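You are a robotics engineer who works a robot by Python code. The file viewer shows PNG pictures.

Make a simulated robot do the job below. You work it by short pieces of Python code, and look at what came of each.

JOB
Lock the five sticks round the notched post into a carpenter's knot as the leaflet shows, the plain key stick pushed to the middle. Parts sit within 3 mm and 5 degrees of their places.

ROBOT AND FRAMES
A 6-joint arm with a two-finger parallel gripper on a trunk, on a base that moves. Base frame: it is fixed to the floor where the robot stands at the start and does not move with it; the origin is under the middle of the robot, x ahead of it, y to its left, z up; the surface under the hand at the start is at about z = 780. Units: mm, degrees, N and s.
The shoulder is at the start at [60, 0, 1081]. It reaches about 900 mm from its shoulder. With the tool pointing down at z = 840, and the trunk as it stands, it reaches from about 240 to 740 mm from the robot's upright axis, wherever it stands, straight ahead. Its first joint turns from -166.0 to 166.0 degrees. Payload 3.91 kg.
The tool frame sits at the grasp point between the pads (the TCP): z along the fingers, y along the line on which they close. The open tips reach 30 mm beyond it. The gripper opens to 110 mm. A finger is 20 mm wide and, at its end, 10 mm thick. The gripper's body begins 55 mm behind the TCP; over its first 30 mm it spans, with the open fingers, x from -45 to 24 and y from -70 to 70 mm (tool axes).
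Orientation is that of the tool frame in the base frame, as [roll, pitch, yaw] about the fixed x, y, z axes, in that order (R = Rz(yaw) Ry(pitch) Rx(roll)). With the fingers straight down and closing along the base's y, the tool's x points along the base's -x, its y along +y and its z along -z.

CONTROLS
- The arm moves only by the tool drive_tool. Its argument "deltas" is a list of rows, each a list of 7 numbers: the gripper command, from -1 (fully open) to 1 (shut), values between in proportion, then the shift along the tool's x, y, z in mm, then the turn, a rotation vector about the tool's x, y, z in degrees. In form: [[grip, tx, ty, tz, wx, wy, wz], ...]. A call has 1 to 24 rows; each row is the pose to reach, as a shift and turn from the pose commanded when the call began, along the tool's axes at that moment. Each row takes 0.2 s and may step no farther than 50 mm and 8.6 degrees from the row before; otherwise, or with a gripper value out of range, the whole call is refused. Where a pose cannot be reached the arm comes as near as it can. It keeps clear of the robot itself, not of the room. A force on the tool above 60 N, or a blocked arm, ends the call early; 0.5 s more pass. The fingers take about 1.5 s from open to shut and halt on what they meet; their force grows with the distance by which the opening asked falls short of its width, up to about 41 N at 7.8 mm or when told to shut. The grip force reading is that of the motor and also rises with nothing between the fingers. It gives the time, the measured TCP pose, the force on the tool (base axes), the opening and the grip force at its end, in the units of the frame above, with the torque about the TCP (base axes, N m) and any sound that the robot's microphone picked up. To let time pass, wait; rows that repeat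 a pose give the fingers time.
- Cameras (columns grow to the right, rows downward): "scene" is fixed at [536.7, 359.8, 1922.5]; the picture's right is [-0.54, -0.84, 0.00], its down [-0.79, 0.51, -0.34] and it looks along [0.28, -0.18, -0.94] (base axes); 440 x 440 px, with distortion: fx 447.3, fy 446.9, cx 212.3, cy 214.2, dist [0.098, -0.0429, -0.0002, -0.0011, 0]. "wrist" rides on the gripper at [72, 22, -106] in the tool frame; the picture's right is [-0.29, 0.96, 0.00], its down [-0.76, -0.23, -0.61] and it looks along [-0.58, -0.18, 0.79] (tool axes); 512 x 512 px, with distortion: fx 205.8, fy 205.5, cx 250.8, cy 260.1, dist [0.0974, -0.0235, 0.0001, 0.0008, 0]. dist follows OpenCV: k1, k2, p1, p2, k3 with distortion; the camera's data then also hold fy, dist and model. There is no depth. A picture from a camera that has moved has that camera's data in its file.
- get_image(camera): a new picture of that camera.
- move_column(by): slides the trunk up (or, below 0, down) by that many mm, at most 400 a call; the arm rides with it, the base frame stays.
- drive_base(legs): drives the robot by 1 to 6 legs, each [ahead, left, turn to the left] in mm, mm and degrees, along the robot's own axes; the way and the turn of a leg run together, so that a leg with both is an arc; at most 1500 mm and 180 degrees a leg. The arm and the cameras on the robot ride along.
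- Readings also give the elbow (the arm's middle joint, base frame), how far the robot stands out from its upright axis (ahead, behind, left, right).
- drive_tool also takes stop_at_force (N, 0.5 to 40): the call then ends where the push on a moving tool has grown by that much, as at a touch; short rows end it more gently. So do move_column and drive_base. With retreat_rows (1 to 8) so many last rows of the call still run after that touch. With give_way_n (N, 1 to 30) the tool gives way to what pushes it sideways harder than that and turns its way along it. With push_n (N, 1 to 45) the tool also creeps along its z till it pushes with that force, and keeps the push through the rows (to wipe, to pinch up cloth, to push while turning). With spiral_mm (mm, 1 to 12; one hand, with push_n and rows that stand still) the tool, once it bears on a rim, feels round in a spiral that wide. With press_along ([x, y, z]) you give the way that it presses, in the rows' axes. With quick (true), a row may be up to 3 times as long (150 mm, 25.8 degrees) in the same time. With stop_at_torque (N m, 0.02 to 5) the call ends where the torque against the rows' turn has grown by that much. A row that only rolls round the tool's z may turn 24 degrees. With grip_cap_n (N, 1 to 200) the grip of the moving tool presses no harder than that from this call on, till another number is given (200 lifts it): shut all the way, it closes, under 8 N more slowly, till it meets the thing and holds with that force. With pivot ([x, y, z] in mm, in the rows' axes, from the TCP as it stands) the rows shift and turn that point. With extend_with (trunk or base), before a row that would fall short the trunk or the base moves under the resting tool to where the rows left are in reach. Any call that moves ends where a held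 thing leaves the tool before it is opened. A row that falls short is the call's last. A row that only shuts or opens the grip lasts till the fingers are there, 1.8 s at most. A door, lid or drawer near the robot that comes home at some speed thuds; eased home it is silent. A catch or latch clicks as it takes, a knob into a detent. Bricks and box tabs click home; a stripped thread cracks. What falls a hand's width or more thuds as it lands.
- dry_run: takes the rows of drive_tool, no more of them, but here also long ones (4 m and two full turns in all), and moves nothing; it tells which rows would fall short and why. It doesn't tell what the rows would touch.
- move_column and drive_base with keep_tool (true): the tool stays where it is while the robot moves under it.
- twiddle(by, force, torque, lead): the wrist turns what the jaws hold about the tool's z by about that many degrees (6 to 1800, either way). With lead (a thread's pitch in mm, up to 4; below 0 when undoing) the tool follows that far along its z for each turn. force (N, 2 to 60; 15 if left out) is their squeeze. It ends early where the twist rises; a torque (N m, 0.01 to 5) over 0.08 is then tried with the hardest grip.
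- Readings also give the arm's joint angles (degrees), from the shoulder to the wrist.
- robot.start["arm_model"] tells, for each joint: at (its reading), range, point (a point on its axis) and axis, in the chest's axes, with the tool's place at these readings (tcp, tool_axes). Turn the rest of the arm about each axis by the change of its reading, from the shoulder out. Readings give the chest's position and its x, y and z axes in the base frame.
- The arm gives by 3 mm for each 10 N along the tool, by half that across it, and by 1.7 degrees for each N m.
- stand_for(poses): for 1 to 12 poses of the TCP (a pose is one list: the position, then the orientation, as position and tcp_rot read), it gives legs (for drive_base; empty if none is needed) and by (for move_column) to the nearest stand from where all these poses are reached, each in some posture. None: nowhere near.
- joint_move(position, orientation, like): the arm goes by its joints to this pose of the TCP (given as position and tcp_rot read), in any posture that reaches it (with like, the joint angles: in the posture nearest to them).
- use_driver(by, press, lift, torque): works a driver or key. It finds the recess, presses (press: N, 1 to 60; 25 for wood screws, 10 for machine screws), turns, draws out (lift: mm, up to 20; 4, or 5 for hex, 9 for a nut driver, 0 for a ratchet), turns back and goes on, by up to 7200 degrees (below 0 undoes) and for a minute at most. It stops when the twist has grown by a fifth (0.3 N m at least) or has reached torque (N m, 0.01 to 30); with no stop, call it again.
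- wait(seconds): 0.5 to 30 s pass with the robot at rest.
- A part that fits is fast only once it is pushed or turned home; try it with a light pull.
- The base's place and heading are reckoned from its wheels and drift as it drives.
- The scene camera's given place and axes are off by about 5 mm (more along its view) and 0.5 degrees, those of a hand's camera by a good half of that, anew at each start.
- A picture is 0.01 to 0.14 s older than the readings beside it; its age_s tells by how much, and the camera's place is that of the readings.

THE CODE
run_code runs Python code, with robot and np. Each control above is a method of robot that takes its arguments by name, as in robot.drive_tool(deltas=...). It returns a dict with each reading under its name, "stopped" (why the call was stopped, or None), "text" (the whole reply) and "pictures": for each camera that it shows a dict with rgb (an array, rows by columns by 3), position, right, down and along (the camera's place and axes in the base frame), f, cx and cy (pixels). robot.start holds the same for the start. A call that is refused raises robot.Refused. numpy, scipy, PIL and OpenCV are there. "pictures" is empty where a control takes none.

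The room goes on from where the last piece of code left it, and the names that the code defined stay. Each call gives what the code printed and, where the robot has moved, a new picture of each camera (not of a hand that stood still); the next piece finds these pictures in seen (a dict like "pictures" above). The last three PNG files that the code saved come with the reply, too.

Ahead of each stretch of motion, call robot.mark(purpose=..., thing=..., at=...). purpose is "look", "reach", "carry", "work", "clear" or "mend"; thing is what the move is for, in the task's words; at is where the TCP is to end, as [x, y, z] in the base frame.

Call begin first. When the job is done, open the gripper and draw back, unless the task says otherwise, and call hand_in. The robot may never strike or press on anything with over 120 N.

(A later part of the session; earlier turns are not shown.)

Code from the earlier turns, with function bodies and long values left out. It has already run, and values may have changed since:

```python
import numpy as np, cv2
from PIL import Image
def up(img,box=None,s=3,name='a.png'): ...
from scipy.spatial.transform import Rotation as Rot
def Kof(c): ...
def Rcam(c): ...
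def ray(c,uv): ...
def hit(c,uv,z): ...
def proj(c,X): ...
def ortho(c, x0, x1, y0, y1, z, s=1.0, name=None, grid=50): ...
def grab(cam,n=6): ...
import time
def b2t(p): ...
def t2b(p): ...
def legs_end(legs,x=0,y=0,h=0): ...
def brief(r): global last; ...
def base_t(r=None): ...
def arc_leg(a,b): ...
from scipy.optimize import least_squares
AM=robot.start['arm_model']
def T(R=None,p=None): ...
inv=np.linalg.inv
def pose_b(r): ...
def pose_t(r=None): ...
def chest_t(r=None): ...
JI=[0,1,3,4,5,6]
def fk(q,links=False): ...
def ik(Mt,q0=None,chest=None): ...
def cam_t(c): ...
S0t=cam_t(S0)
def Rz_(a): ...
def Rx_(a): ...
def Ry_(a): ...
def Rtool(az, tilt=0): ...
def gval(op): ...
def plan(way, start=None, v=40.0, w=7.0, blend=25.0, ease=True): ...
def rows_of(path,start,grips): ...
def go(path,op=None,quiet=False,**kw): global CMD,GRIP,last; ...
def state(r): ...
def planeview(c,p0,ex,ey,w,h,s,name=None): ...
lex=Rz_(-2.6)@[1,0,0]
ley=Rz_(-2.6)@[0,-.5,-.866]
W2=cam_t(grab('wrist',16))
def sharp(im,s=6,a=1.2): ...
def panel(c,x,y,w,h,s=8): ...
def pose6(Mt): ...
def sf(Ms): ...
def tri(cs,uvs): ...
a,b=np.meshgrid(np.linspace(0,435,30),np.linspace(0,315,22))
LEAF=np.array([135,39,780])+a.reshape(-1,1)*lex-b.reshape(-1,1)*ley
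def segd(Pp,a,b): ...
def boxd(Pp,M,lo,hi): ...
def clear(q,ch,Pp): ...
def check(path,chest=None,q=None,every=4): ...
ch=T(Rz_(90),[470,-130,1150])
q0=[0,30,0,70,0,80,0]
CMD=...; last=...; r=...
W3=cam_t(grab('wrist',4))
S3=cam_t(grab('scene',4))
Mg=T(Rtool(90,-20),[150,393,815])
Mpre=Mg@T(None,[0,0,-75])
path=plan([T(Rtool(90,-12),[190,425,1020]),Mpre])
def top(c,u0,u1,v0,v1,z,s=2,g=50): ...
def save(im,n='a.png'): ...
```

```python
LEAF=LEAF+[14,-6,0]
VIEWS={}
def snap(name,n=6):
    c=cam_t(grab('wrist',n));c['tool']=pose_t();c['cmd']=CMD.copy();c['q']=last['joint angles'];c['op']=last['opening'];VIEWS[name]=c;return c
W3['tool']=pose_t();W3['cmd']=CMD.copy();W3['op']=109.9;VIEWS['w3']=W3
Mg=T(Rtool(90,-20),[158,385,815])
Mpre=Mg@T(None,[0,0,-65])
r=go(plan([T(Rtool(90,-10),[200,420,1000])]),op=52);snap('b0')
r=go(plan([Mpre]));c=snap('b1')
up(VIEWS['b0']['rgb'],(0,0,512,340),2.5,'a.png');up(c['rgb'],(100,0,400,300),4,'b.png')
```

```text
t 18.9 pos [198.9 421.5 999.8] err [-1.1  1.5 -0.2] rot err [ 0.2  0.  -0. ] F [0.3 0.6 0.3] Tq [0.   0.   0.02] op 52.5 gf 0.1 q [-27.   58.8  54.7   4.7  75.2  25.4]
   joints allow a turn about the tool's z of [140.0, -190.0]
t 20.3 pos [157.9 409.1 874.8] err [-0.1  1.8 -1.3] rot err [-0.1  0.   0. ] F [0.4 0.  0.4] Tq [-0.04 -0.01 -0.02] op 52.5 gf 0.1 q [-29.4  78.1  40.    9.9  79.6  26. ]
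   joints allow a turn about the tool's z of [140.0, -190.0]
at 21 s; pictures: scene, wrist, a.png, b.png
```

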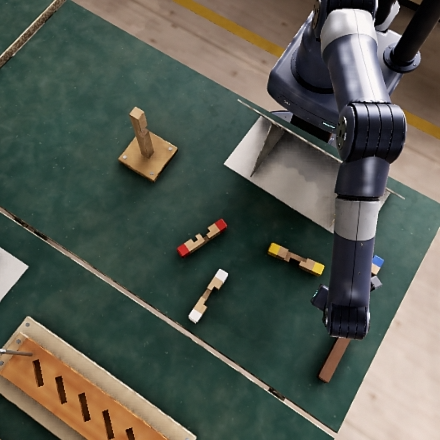

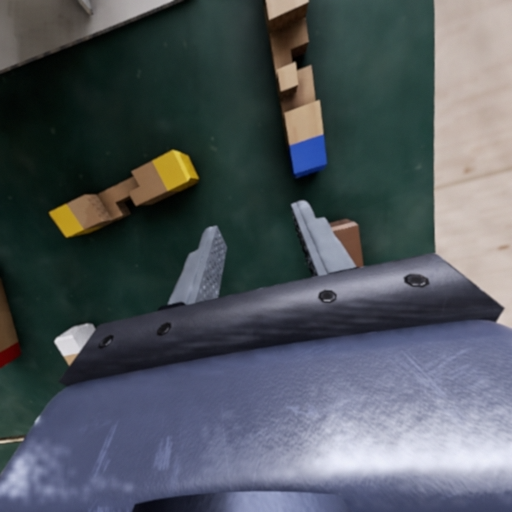

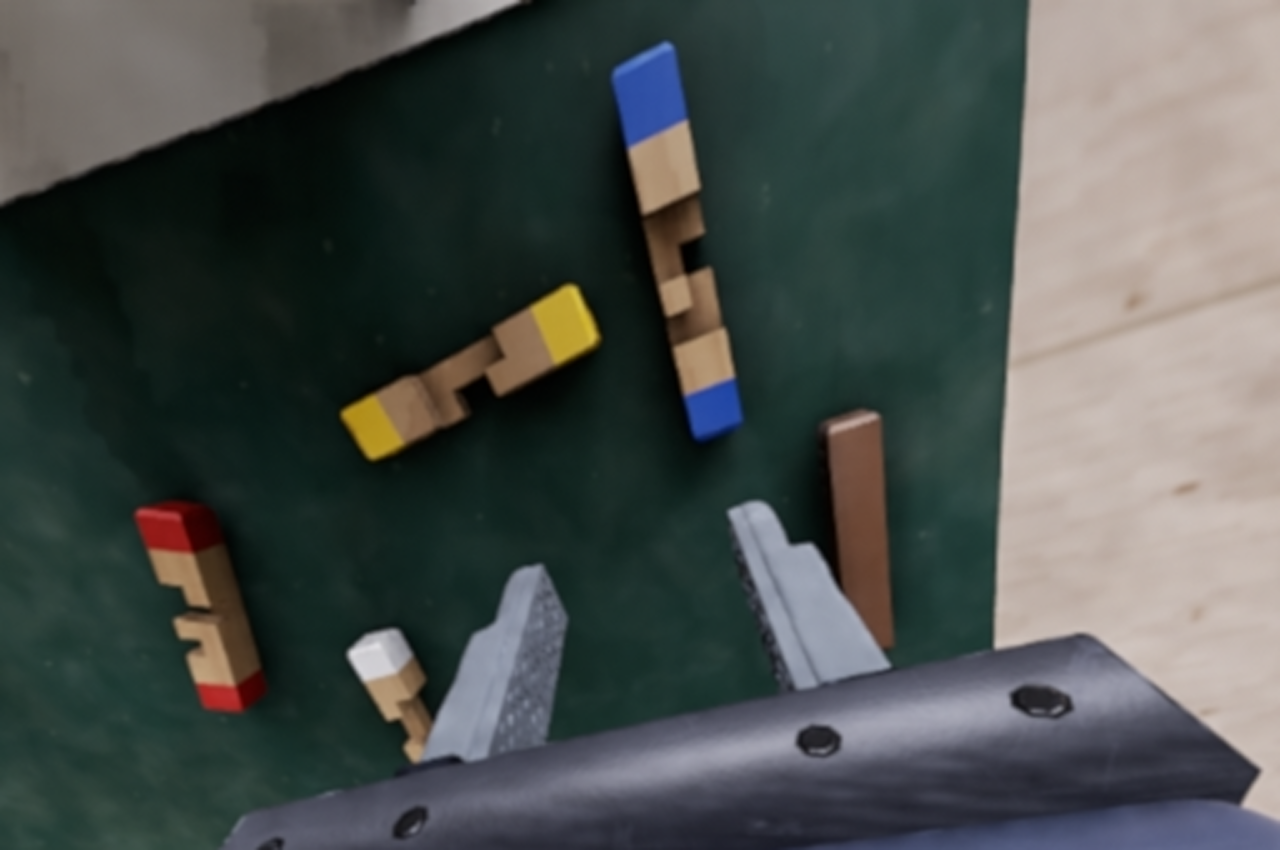

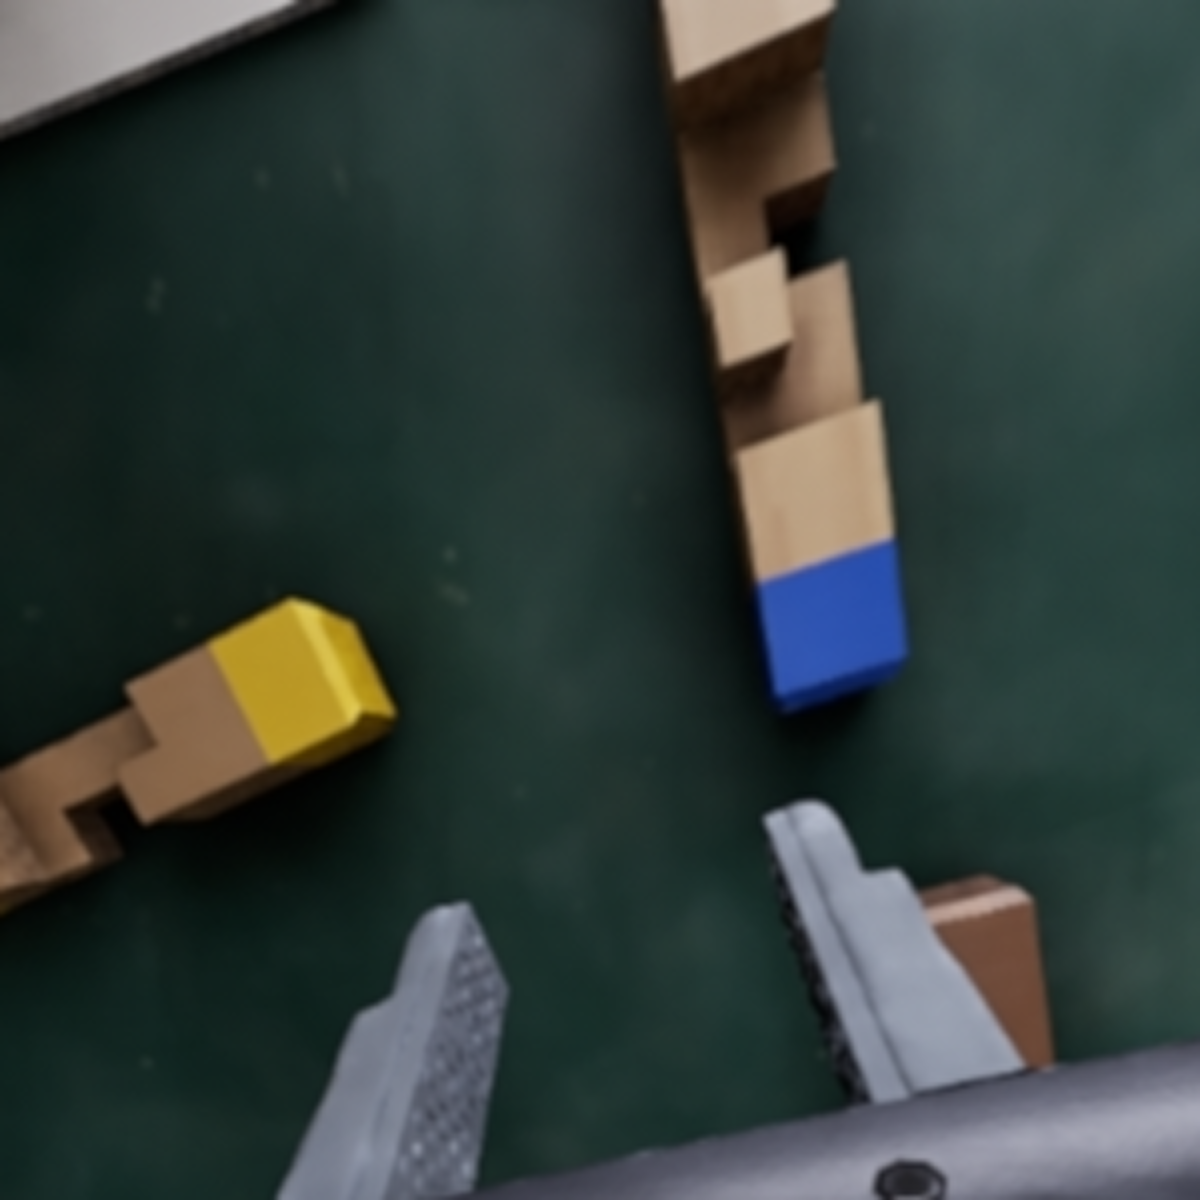

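```python
def camT(c):
    return T(Rot.from_matrix(Rcam(c).T).as_matrix(),c['position'])
for k,c in VIEWS.items():
    D=inv(c['tool'])@camT(c);print(k,D[:3,3],Rot.from_matrix(D[:3,:3]).as_rotvec(degrees=True))
lib=r'''
import numpy as np, cv2, itertools
from scipy.ndimage import map_coordinates, gaussian_filter1d
SH=dict(U=13.,L=72.,co=0.2,cn=0.4,ch=2.5,paint=48.,post_lo=-130.,bias=0.)
def cells(xr,yr,zr): return set(itertools.product(range(*xr),range(*yr),range(*zr)))
# along the stick the cells -3 and 2 are the long ends
VOX=dict(
 post=cells((-1,1),(0,2),(-3,3))-cells((-1,0),(0,2),(-1,1))-{(0,0,-2)},
 blue=(cells((-3,3),(-1,1),(-2,0))-cells((-2,2),(-1,1),(-1,0))-{(-1,0,-2)})|{(0,-1,-1)},
 red=(cells((0,2),(-3,3),(-1,1))-cells((0,1),(-2,2),(-1,1))-{(1,0,0)})|{(0,-1,0)},
 yellow=(cells((-3,3),(-1,1),(0,2))-cells((-2,2),(-1,1),(0,1))-cells((-1,1),(0,1),(1,2)))|{(1,0,0)},
 white=cells((-1,1),(-2,0),(-3,3))-cells((-1,1),(-1,0),(-2,2))-cells((-1,0),(-2,0),(-1,1)),
 key=cells((-2,0),(-3,3),(-1,1)))
AX=dict(post=2,blue=0,red=1,yellow=0,white=2,key=1)
CEN=dict(post=(0,1,0),blue=(0,0,-1),red=(1,0,0),yellow=(0,0,1),white=(0,-1,0),key=(-1,0,0))
def coord(n,ax,i,sgn,sh):
    # place of grid plane i on axis ax, for a face with outward normal sgn; piece-centred
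    j=i-CEN[n][ax]
    if ax==AX[n] and abs(i)==3:
        if n=='post': return sh['L'] if i>0 else sh['post_lo']
        return np.sign(i)*(sh['L']-sh['ch'])
    outer=ax!=AX[n] and abs(j)==1
    return j*sh['U']-sgn*(sh.get('co_'+n,sh['co']) if outer else sh.get('cn_'+n,sh['cn']))
_E={}
def edge_list(n):
    if n in _E: return _E[n]
    V=VOX[n];out=[]
    for a in range(3):
        b,c=[k for k in range(3) if k!=a]
        for i,j,k in itertools.product(range(-3,3),range(-3,4),range(-3,4)):
            f={}
            for db in(0,1):
                for dc in(0,1):
                    q=[0,0,0];q[a]=i;q[b]=j-1+db;q[c]=k-1+dc;f[db,dc]=tuple(q) in V
            s=sum(f.values())
            if s==1: (db,dc),=[x for x in f if f[x]];out.append((a,b,c,i,j,k,1-2*db,1-2*dc,'cvx'))
            if s==3: (db,dc),=[x for x in f if not f[x]];out.append((a,b,c,i,j,k,2*db-1,2*dc-1,'ccv'))
    _E[n]=out;return out
def samples(n,sh):
    Pn=[];D=[];N=[];ID=[];KIND=[]
    def add(p0,p1,m,nrm,kind):
        t=np.linspace(0.2,0.8,m) if m<=4 else np.linspace(0.5/m+.02,1-.5/m-.02,m)
        Pn.append(p0+t[:,None]*(p1-p0));d=(p1-p0)/np.linalg.norm(p1-p0)
        D.extend([d]*m);N.extend([nrm]*m);ID.extend([len(KIND)]*m);KIND.append(kind)
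    for a,b,c,i,j,k,sb,sc,kind in edge_list(n):
        p0=np.zeros(3);p0[b]=coord(n,b,j,sb,sh);p0[c]=coord(n,c,k,sc,sh);p1=p0.copy()
        p0[a]=coord(n,a,i,0,sh);p1[a]=coord(n,a,i+1,0,sh)
        nr=np.zeros(3);nr[b]=sb;nr[c]=sc
        m=14 if (a==AX[n] and i in(-3,2)) else 4
        if n=='post' and a==2 and i==-3: m=22
        if n=='post' and a!=2 and k==-3: continue
        add(p0,p1,m,nr,kind)
    if n!='post':
        a=AX[n];h=sh['U']-sh.get('co_'+n,sh['co'])
        for s in(-1,1):
            for b,c in itertools.permutations([k for k in range(3) if k!=a]):
                for sb in(-1,1):
                    for kind,l,hh in(('paint',sh['paint'],h),('end',sh['L'],h-sh['ch'])):
                        if kind=='paint' and n=='key': continue
                        p0=np.zeros(3);p0[a]=s*l;p0[b]=sb*hh;p1=p0.copy();p0[c]=-hh;p1[c]=hh
                        nr=np.zeros(3);nr[b]=sb;nr[a]=s*(kind=='end')
                        add(p0,p1,8,nr,kind)
    return np.vstack(Pn),np.array(D),np.array(N),np.array(ID),np.array(KIND)[ID]
def boxes(n,sh):
    V=VOX[n];out=[]
    for q in V:
        lo=[];hi=[]
        for a in range(3):
            m=list(q);m[a]-=1;p=list(q);p[a]+=1
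            lo.append(coord(n,a,q[a],0 if tuple(m) in V else -1,sh));hi.append(coord(n,a,q[a]+1,0 if tuple(p) in V else 1,sh))
        out.append((lo,hi))
    return np.array(out)
def blocked(X,eye,M,B,grow=0.):
    Mi=np.linalg.inv(M);x=X@Mi[:3,:3].T+Mi[:3,3];e=Mi[:3,:3]@eye+Mi[:3,3]
    d=e-x;d[np.abs(d)<1e-9]=1e-9
    t0=(B[None,:,0]-grow-x[:,None])/d[:,None];t1=(B[None,:,1]+grow-x[:,None])/d[:,None]
    a=np.minimum(t0,t1).max(2);b=np.maximum(t0,t1).min(2)
    return ((a<b)&(b>0)&(a<1)).any(1)
def hand_boxes(op):
    h=op/2
    return np.array([([-11,h-1,-60],[11,h+12,31]),([-11,-h-12,-60],[11,-h+1,31]),([-12,h,-60],[12,h+20,10]),([-12,-h-20,-60],[12,-h,10]),([-45,-80,-90],[26,80,-53])])
def pj(c,C,X):
    q=(X-C[:3,3])@C[:3,:3]
    z=np.maximum(q[:,2],1e-3);x=q[:,0]/z;y=q[:,1]/z
    k1,k2,p1,p2,k3=c['dist'];r2=x*x+y*y
    f=1+k1*r2+k2*r2**2+k3*r2**3
    o=np.c_[(x*f+2*p1*x*y+p2*(r2+2*x*x))*c['f']+c['cx'],(y*f+p1*(r2+2*y*y)+2*p2*x*y)*c['fy']+c['cy']]
    o[r2>3.4]=-1000
    return o
def tf(M,X): return X@M[:3,:3].T+M[:3,3]
def visible(c,C,n,poses,sh,tool=None):
    Pn,D,N,ID,K=samples(n,sh);M=poses[n]
    X=tf(M,Pn+0.75*N);eye=C[:3,3]
    vis=np.ones(len(X),bool)
    for m,Mm in poses.items(): vis&=~blocked(X,eye,Mm,boxes(m,sh),0. if m==n else 0.3)
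    if tool is not None: vis&=~blocked(X,eye,tool,hand_boxes(c['op']))
    uv=pj(c,C,tf(M,Pn));H,W=c['rgb'].shape[:2]
    vis&=(uv[:,0]>4)&(uv[:,0]<W-5)&(uv[:,1]>4)&(uv[:,1]<H-5)
    t=pj(c,C,tf(M,Pn+D))-uv;ln=np.linalg.norm(t,axis=1)+1e-9;t/=ln[:,None]
    return vis,uv,t,ID,K
GAMMA=1.0
def measure(c,C,poses,sh,R=4,tool=None,names=None,thr=4.,sep=2.5):
    img=255*(c['rgb']/255.)**GAMMA
    info={n:visible(c,C,n,poses,sh,tool) for n in poses}
    allu=np.vstack([v[1][v[0]] for v in info.values()]);allt=np.vstack([v[2][v[0]] for v in info.values()])
    out={}
    for n in (names or poses):
        vis,uv,t,ID,K=info[n];idx=np.where(vis)[0]
        if len(idx)==0: continue
        uv=uv[idx];t=t[idx];nr=np.c_[-t[:,1],t[:,0]]
        dd=allu[None]-uv[:,None];dn=(dd*nr[:,None]).sum(2);dt=(dd*t[:,None]).sum(2);par=np.abs(t@allt.T)>0.85
        near=par&(np.abs(dt)<3.5)&(np.abs(dn)>0.25)
        hi=np.where(near&(dn>0),dn,99).min(1);lo=np.where(near&(dn<0),dn,-99).max(1)
        s=np.arange(-R-2,R+2.01,0.125)
        prof=0
        for o in(-1,0,1):
            q=uv[:,None]+s[None,:,None]*nr[:,None]+o*t[:,None]
            prof=prof+np.stack([map_coordinates(img[...,k],[q[...,1],q[...,0]],order=1,mode='nearest') for k in range(3)],-1)/3
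        gr=gaussian_filter1d(prof,4,axis=1,order=1,mode='nearest')*8;g=np.linalg.norm(gr,axis=2)
        pk=np.zeros_like(g,bool);pk[:,1:-1]=(g[:,1:-1]>g[:,:-2])&(g[:,1:-1]>=g[:,2:])
        sc=np.where(pk&(np.abs(s)<=R)&(s<hi[:,None]/2+.5)&(s>lo[:,None]/2-.5),g*np.exp(-.5*(s/R)**2),0)
        j=sc.argmax(1);ii=np.arange(len(j));gm=g[ii,j]
        ok=(sc[ii,j]>0)&(gm>thr)&(hi>sep)&(lo<-sep)
        lum=prof.sum(2);a=lum[ii,np.clip(j-14,0,len(s)-1)];b=lum[ii,np.clip(j+14,0,len(s)-1)]
        w=np.minimum(1,gm/20.)*np.where(K[idx]=='ccv',.5,1)
        out[n]=dict(idx=idx[ok],uv=(uv+s[j][:,None]*nr)[ok],n=nr[ok],w=w[ok],con=((a-b)/(a+b+1))[ok],kind=K[idx][ok],id=ID[idx][ok])
    return out
def resid(c,C,M,Pn,m,bias=0.):
    return ((pj(c,C,tf(M,Pn[m['idx']]))-m['uv'])*m['n']).sum(1)+bias*m['con']
def overlay(c,C,poses,sh,box,s=4,tool=None,meas=None,gain=1.):
    x0,y0,x1,y1=box
    im=cv2.resize(np.clip(c['rgb'][y0:y1,x0:x1]*gain,0,255).astype(np.uint8),None,fx=s,fy=s,interpolation=cv2.INTER_CUBIC)
    f=lambda p:(int(round(((p[0]-x0+.5)*s-.5)*16)),int(round(((p[1]-y0+.5)*s-.5)*16)))
    for n in poses:
        vis,uv,t,ID,K=visible(c,C,n,poses,sh,tool)
        for p,d in zip(uv[vis],t[vis]): cv2.line(im,f(p-d*.9),f(p+d*.9),(0,255,255) if n!='post' else (0,255,0),1,cv2.LINE_AA,4)
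        if meas and n in meas:
            for p in meas[n]['uv']: cv2.circle(im,f(p),16,(255,0,255),-1,cv2.LINE_AA,4)
    return im
'''
exec(lib)
def dT(x): return T(Rot.from_rotvec(np.radians(x[3:6])).as_matrix(),x[:3])
def Rxyz(x,y): x=np.array(x,float);y=np.array(y,float);return np.c_[x,y,np.cross(x,y)]
save(np.hstack([top(VIEWS['b0'],120,370,240,420,806,3,20),top(VIEWS['b1'],120,370,240,420,806,3,20)]))
```

```text
w3 [  73.46   21.59 -105.11] [-25.77 -34.66 102.51]
b0 [  73.6    21.34 -105.61] [-25.83 -34.66 102.76]
b1 [  73.43   20.96 -105.92] [-25.78 -34.74 102.56]
at 21 s; pictures: a.png
```

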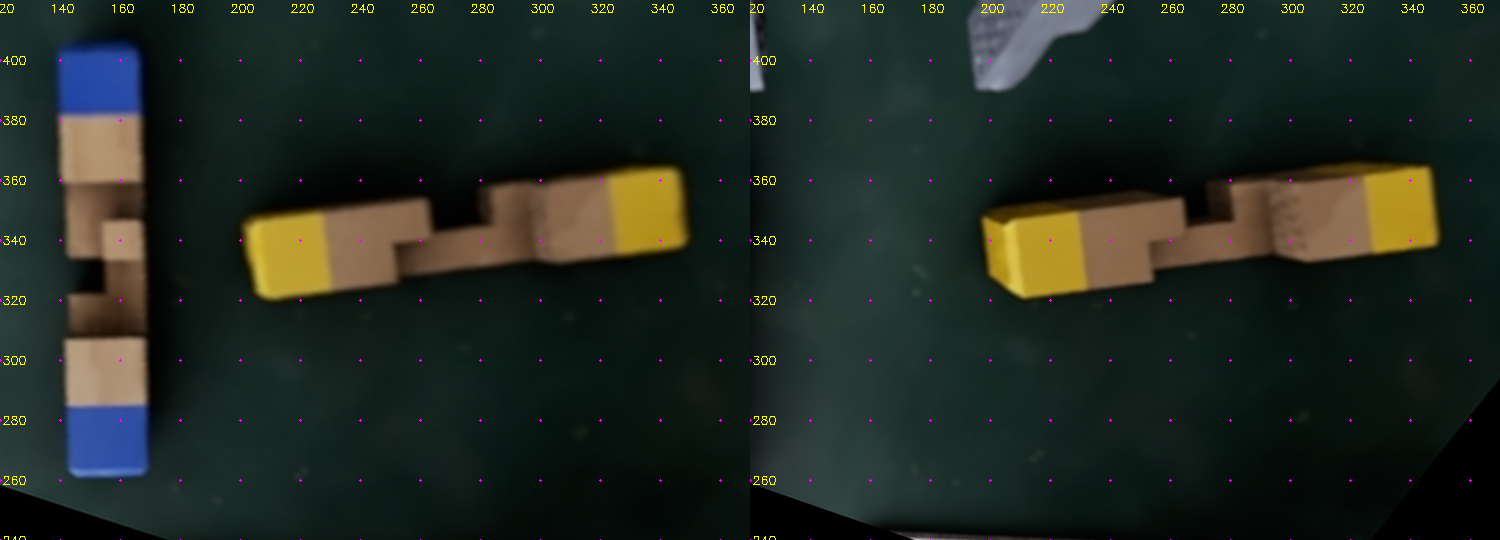

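```python
HE0=T(Rot.from_rotvec([-25.79,-34.69,102.6],degrees=True).as_matrix(),[73.45,21.25,-105.8])  # given camera in tool
HEx=np.zeros(6)   # correction, in tool axes
def toolof(c): return camT(c)@inv(HE0)
def camof(c,hex_=None,dv=None):
    M=toolof(c)
    dv=c.get('dv',np.zeros(6)) if dv is None else dv
    h=HEx if hex_ is None else hex_
    C=HE0.copy();C[:3,3]+=h[:3];C[:3,:3]=Rot.from_rotvec(np.radians(h[3:])).as_matrix()@C[:3,:3]
    return M@dT(dv)@C
OBJ={}  # name -> dict(kind, M, mode) ; mode table / free / held
TZ=780.
def opose(o,c,x,sh,tz,dv):
    M=o['M']
    if o['mode']=='table':
        h=sh['L'] if abs(M[2,AX[o['kind']]])>.9 else sh['U']-sh.get('co_'+o['kind'],sh['co'])
        return T(Rz_(x[5])@M[:3,:3],[M[0,3]+x[0],M[1,3]+x[1],tz+h])
    M=M@dT(x)
    return toolof(c)@dT(dv)@M if o['mode']=='held' else M
def vposes(c): return {OBJ[k]['kind']:opose(OBJ[k],c,np.zeros(6),SH,TZ,c.get('dv',np.zeros(6))) for k in c['objs']}
def bundle(vnames,free,shp=(),he=False,tz=False,dv=True,Rs=(5,3,2),verbose=True,sig=0.6,prior=None,thr=4.):
    global HEx,TZ
    vs=[VIEWS[v] for v in vnames]
    M0={k:OBJ[k]['M'].copy() for k in free}
    for R in Rs:
        for c in vs:
            c.setdefault('dv',np.zeros(6))
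            c['meas']=measure(c,camof(c),vposes(c),SH,R,toolof(c),[OBJ[k]['kind'] for k in c['objs'] if k not in c.get('skip',())],thr=thr)
        x0=np.r_[np.zeros(6*len(free)),[SH[k] for k in shp],HEx if he else [],[TZ] if tz else [],np.concatenate([c['dv'] for c in vs]) if dv else []]
        cache={}
        def un(x):
            i=6*len(free);xo={k:x[6*j:6*j+6] for j,k in enumerate(free)}
            sh=dict(SH);sh.update(zip(shp,x[i:i+len(shp)]));i+=len(shp)
            h=x[i:i+6] if he else HEx;i+=6*he
            z=x[i] if tz else TZ;i+=tz
            return xo,sh,h,z,(x[i:].reshape(-1,6) if dv else np.array([c['dv'] for c in vs]))
        def f(x,rep=False):
            xo,sh,h,z,d=un(x);out=[];key=tuple(sh.values())
            for vn,c,dd in zip(vnames,vs,d):
                C=camof(c,h,dd)
                for k in c['objs']:
                    o=OBJ[k];n=o['kind']
                    if n not in c['meas']: continue
                    if (n,key) not in cache: cache[n,key]=samples(n,sh)[0]
                    m=c['meas'][n];e=resid(c,C,opose(o,c,xo.get(k,np.zeros(6)),sh,z,dd),cache[n,key],m,sh['bias'])
                    if rep: m['res']=e
                    if rep and verbose and len(e): print('  ',vn,k,len(e),'med %.2f'%np.median(np.abs(e)),end=';')
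                    s0=0.12*R
                    out.append(m['w']*np.sign(e)*s0*np.sqrt(np.log1p((e/s0)**2))/sig)
            for k in free:
                out.append(xo[k]/50)
                if prior and k in prior:
                    Mp,sg=prior[k];D=inv(Mp)@OBJ[k]['M']@dT(xo[k]);out.append(np.r_[D[:3,3],Rot.from_matrix(D[:3,:3]).as_rotvec(degrees=True)]/sg)
            out.append((x[6*len(free):6*len(free)+len(shp)]-x0[6*len(free):6*len(free)+len(shp)])/5)
            if he: out.append(h/np.array([2.5,2.5,2.5,.3,.3,.3]))
            if dv: out.append((d/np.array([.3,.3,.3,.07,.07,.07])).ravel())
            return np.concatenate(out)
        s=least_squares(f,x0,method='lm',max_nfev=25*len(x0),xtol=1e-6,ftol=1e-6)
        if R==Rs[-1]:
            f(s.x,True)
        xo,sh,h,z,d=un(s.x);SH.update(sh);HEx=np.array(h);TZ=z
        for c,dd in zip(vs,d): c['dv']=dd.copy()
        for k in free:
            o=OBJ[k];o['M']=opose(o,None,xo[k],SH,TZ,None) if o['mode']=='table' else o['M']@dT(xo[k])
    sd=np.sqrt(np.diag(np.linalg.pinv(s.jac.T@s.jac)))
    if verbose:
        print()
        for j,k in enumerate(free): print(k,OBJ[k]['M'][:3,3],Rot.from_matrix(OBJ[k]['M'][:3,:3]).as_euler('xyz',degrees=True),'sd',sd[6*j:6*j+6][[0,1,5] if OBJ[k]['mode']=='table' else slice(None)])
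        i=6*len(free);print({k:round(float(SH[k]),2) for k in shp},'HE',HEx,'TZ',round(TZ,2),'sd',sd[i:i+len(shp)+6*he+tz],'cost',round(s.cost,1))
def show(vn,box,s=4,meas=True,gain=1.):
    c=VIEWS[vn];return overlay(c,camof(c),vposes(c),SH,box,s,toolof(c),c.get('meas') if meas else None,gain)
OBJ['blue0']=dict(kind='blue',mode='table',M=T(Rz_(91),[154.5,333.5,793]))
OBJ['yel0']=dict(kind='yellow',mode='table',M=T(Rz_(6.8)@Rxyz([-1,0,0],[0,1,0]),[277.5,343,793]))
OBJ['red0']=dict(kind='red',mode='table',M=T(Rz_(157),[513,421,793]))
OBJ['white0']=dict(kind='white',mode='table',M=T(Rxyz([0,0,-1],[-1,0,0]),[416.5,539.5,793]))
OBJ['key0']=dict(kind='key',mode='table',M=T(Rz_(0),[84,487,793]))
VIEWS['b0']['objs']=['blue0','yel0'];VIEWS['b1']['objs']=['blue0','yel0']
t=time.time();bundle(['b0','b1'],['blue0','yel0'],shp=('U','L','co','cn','ch','paint','bias'),tz=True);print(time.time()-t)
VIEWS['b0']['objs']=['blue0','yel0','red0','white0','key0'];VIEWS['w3']['objs']=['red0','white0']
save(show('b0',(40,0,380,310),4),'a.png');save(show('b1',(40,0,340,250),5),'b.png')
```

```text
b0 blue0 140 med 0.10;   b0 yel0 110 med 0.09;   b1 yel0 187 med 0.15;
blue0 [154.64 333.79 796.92] [ 0.    0.   91.34] sd [0.33 0.37 0.16]
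yel0 [275.8  342.91 796.92] [ 180.      0.   -172.73] sd [0.74 0.32 0.1 ]
{'U': 12.79, 'L': 71.82, 'co': 0.39, 'cn': 0.61, 'ch': 3.45, 'paint': 47.58, 'bias': 1.0} HE [0. 0. 0. 0. 0. 0.] TZ 784.53 sd [0.12 0.42 0.17 0.19 0.21 0.28 0.22 1.5 ] cost 20.7
1.745039463043213
at 21 s; pictures: a.png, b.png
```

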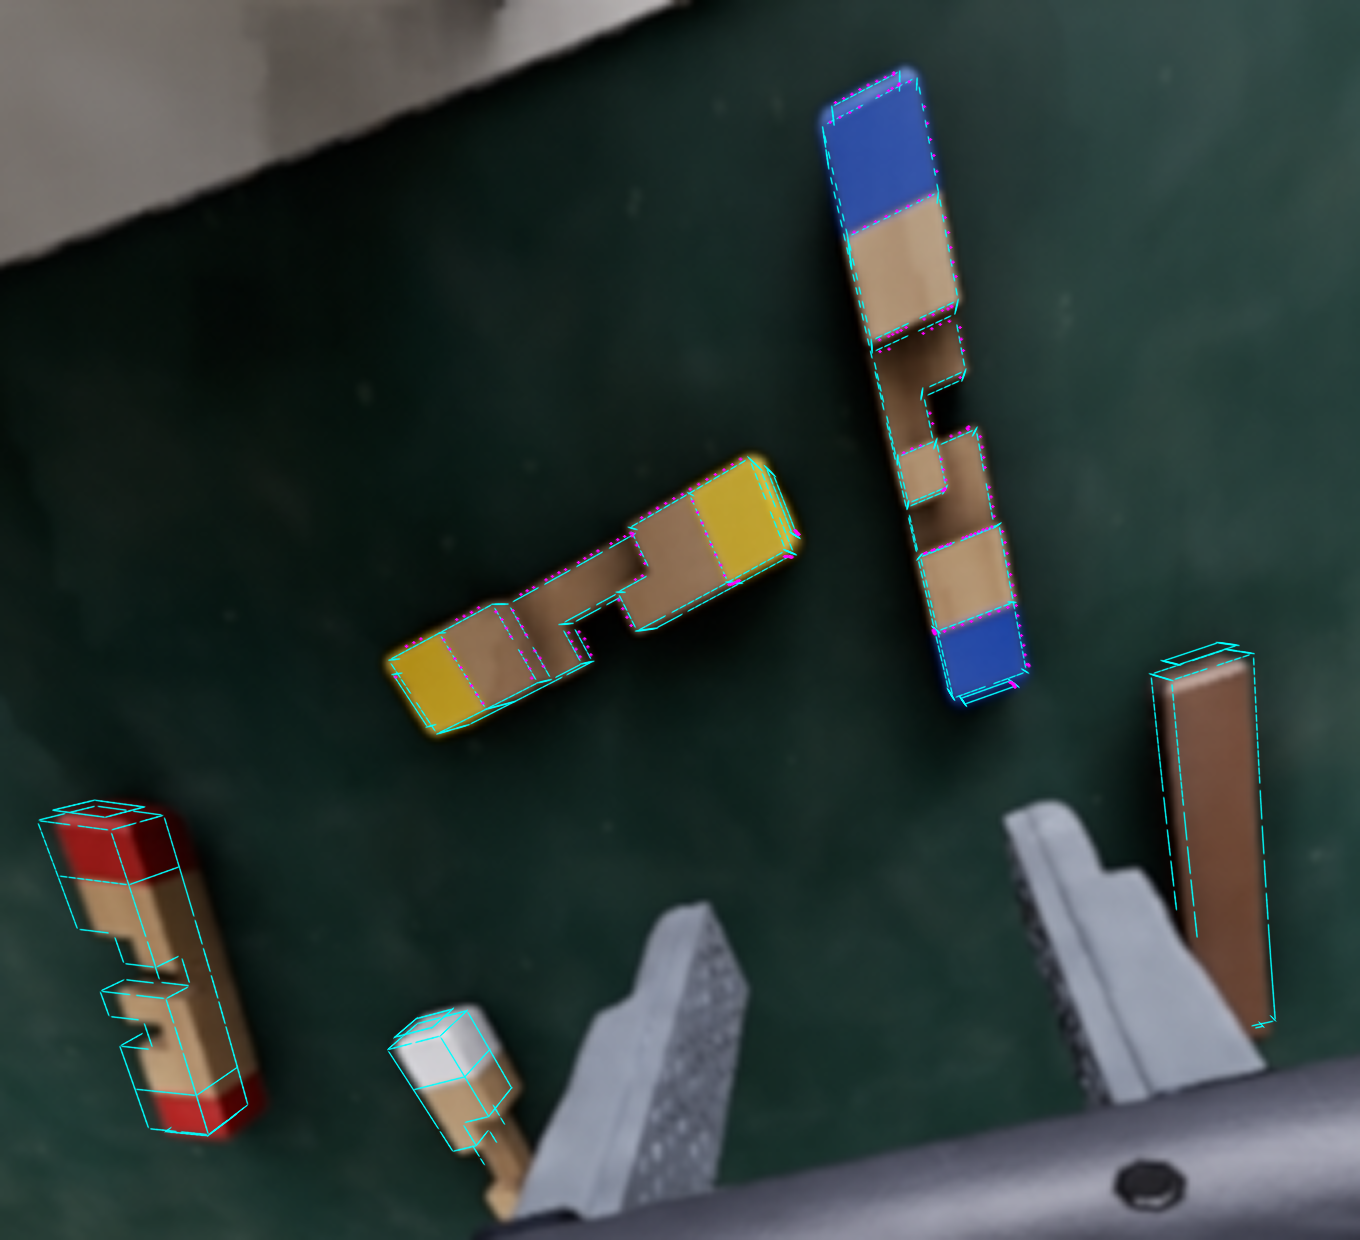

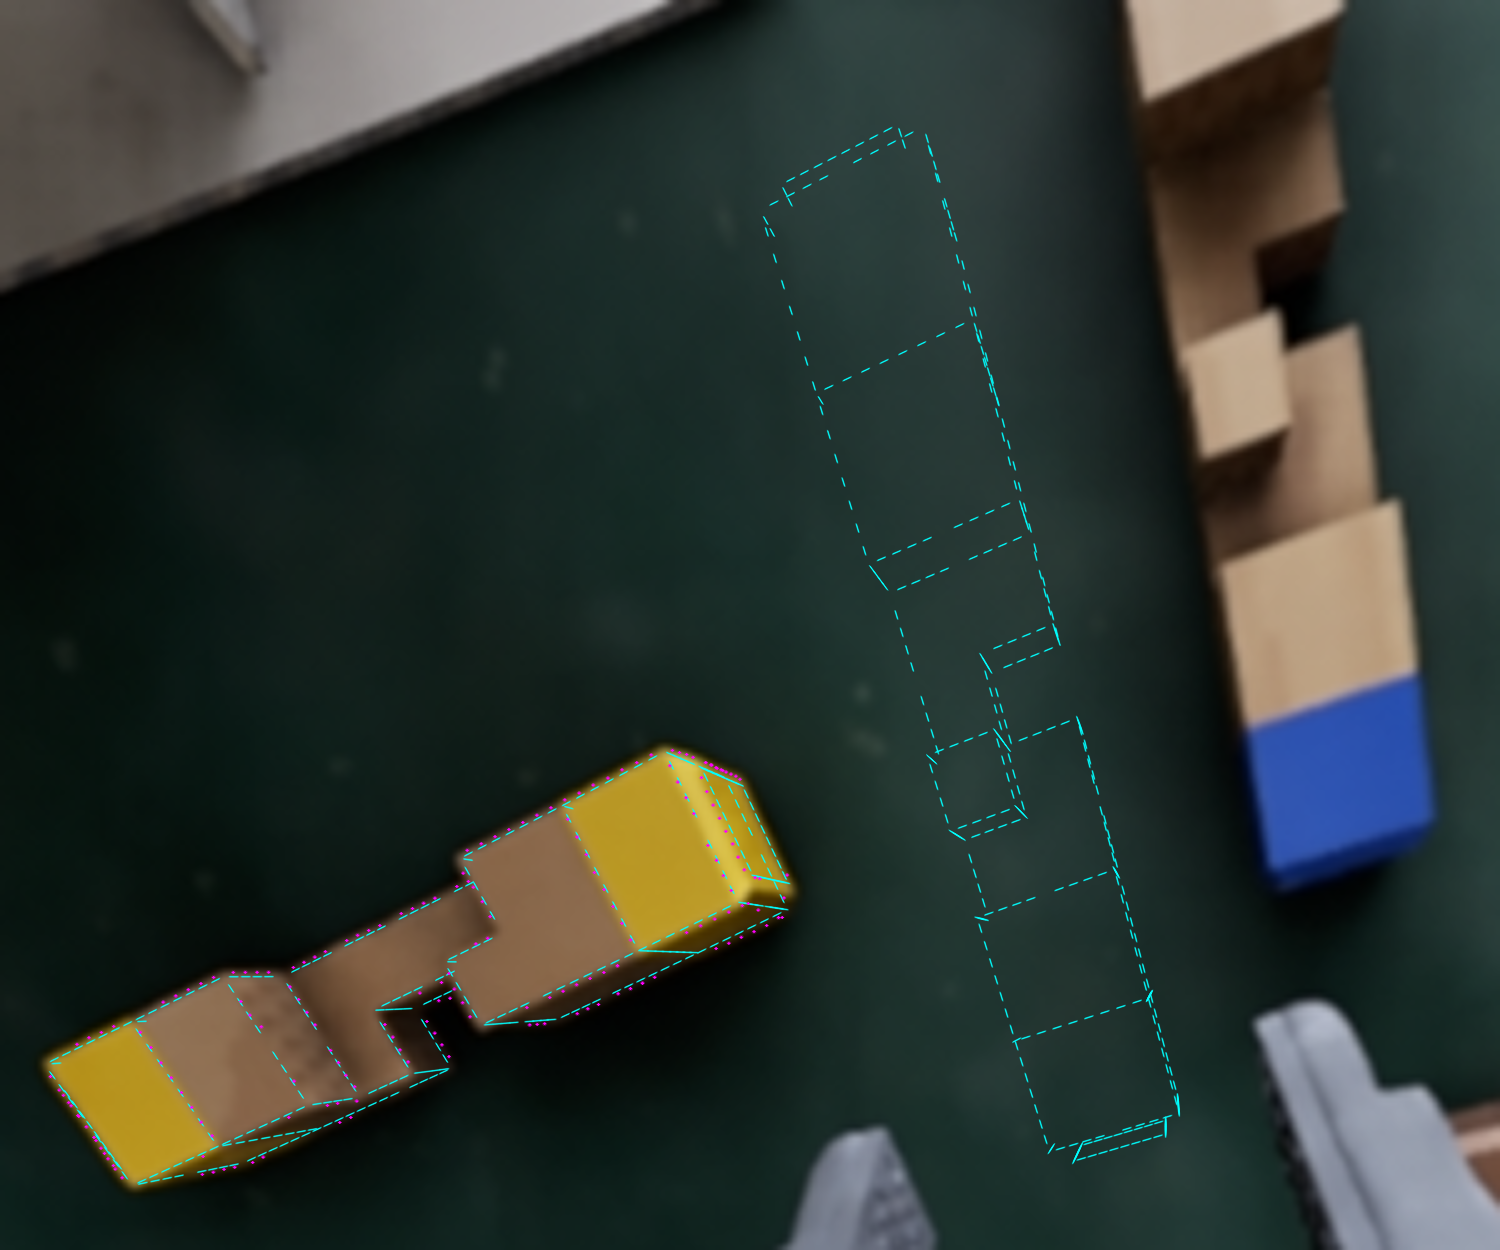

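```python
c=snap('b2');S4=cam_t(grab('scene',4))
save(np.hstack([top(c,0,250,200,450,809,2.5,20),top(S4,0,250,200,450,804,2.5,20)]))
```

```text
at 21 s; pictures: a.png
```

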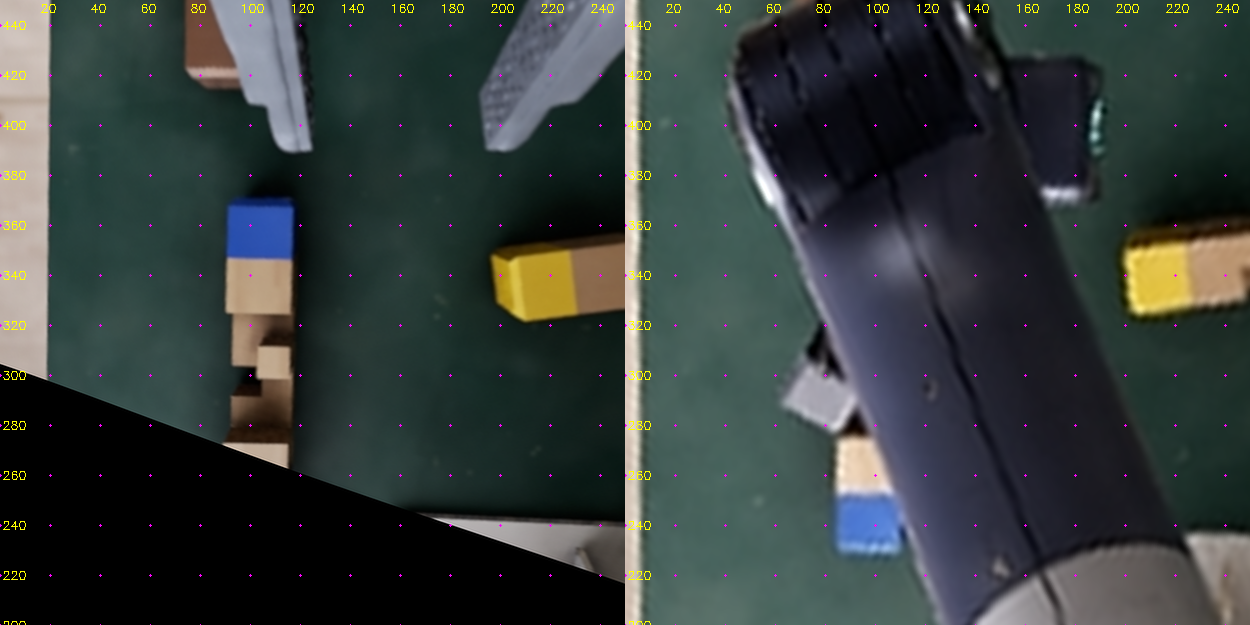

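```python
OBJ['blue1']=dict(kind='blue',mode='table',M=T(Rz_(89),[103,298.5,793]))
VIEWS['b1']['objs']=['blue1','yel0'];VIEWS['b2']['objs']=['blue1','yel0']
OBJ['red0']['M'][:2,3]=[507,420];OBJ['white0']['M'][:2,3]=[412,537];OBJ['key0']['M']=T(Rz_(2),[84,489,797])
bundle(['b0','b1','b2'],['blue0','blue1','yel0','red0','white0','key0'],Rs=(6,4,3),verbose=False)
t=time.time();bundle(['w3','b0','b1','b2'],['blue0','blue1','yel0','red0','white0','key0'],shp=('U','L','co','cn','ch','paint','bias'),tz=True,he=True);print(time.time()-t)
for v in ['w3','b0','b1','b2']: print(VIEWS[v]['dv'])
save(show('b0',(40,0,380,310),4),'a.png');save(show('b1',(40,0,340,250),5),'b.png');save(show('w3',(120,0,300,110),6),'c.png')
```

```text
w3 red0 46 med 0.06;   w3 white0 80 med 0.10;   b0 blue0 119 med 0.12;   b0 yel0 102 med 0.11;   b0 red0 229 med 0.12;   b0 white0 70 med 0.08;   b0 key0 81 med 0.09;   b1 blue1 105 med 0.07;   b1 yel0 196 med 0.09;   b2 blue1 108 med 0.07;   b2 yel0 195 med 0.10;
blue0 [156.27 336.63 792.84] [ 0.    0.   91.07] sd [2.53 1.26 0.26]
blue1 [103.33 301.38 792.84] [ 0.    0.   88.59] sd [2.52 1.23 0.24]
yel0 [278.18 344.91 792.84] [-180.      0.   -173.11] sd [2.6  1.37 0.22]
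red0 [512.02 425.58 792.84] [  0.     0.   157.29] sd [2.93 2.16 0.24]
solution.py:74: UserWarning: Gimbal lock detected. Setting third angle to zero since it is not possible to uniquely determine all angles.
white0 [418.15 543.33 792.84] [-88.73  90.     0.  ] sd [2.65 2.38 0.3 ]
key0 [ 88.42 495.43 792.84] [ 0.    0.   -0.66] sd [2.59 1.6  0.28]
{'U': 12.97, 'L': 71.91, 'co': 0.18, 'cn': 0.19, 'ch': 2.15, 'paint': 48.0, 'bias': 0.57} HE [-3.03 -0.03  1.79  0.25 -0.1   0.35] TZ 780.05 sd [0.07 0.35 0.07 0.06 0.11 0.22 0.09 1.56 2.48 0.99 0.1  0.12 0.21 1.95] cost 41.0
5.254659652709961
[-0.06  0.05 -0.03 -0.01 -0.02  0.03]
[ 0.08 -0.31  0.07  0.03  0.03 -0.02]
[-0.01  0.18 -0.06 -0.   -0.   -0.  ]
[-0.05  0.08  0.04  0.   -0.01  0.01]
at 21 s; pictures: a.png, b.png, c.png
```

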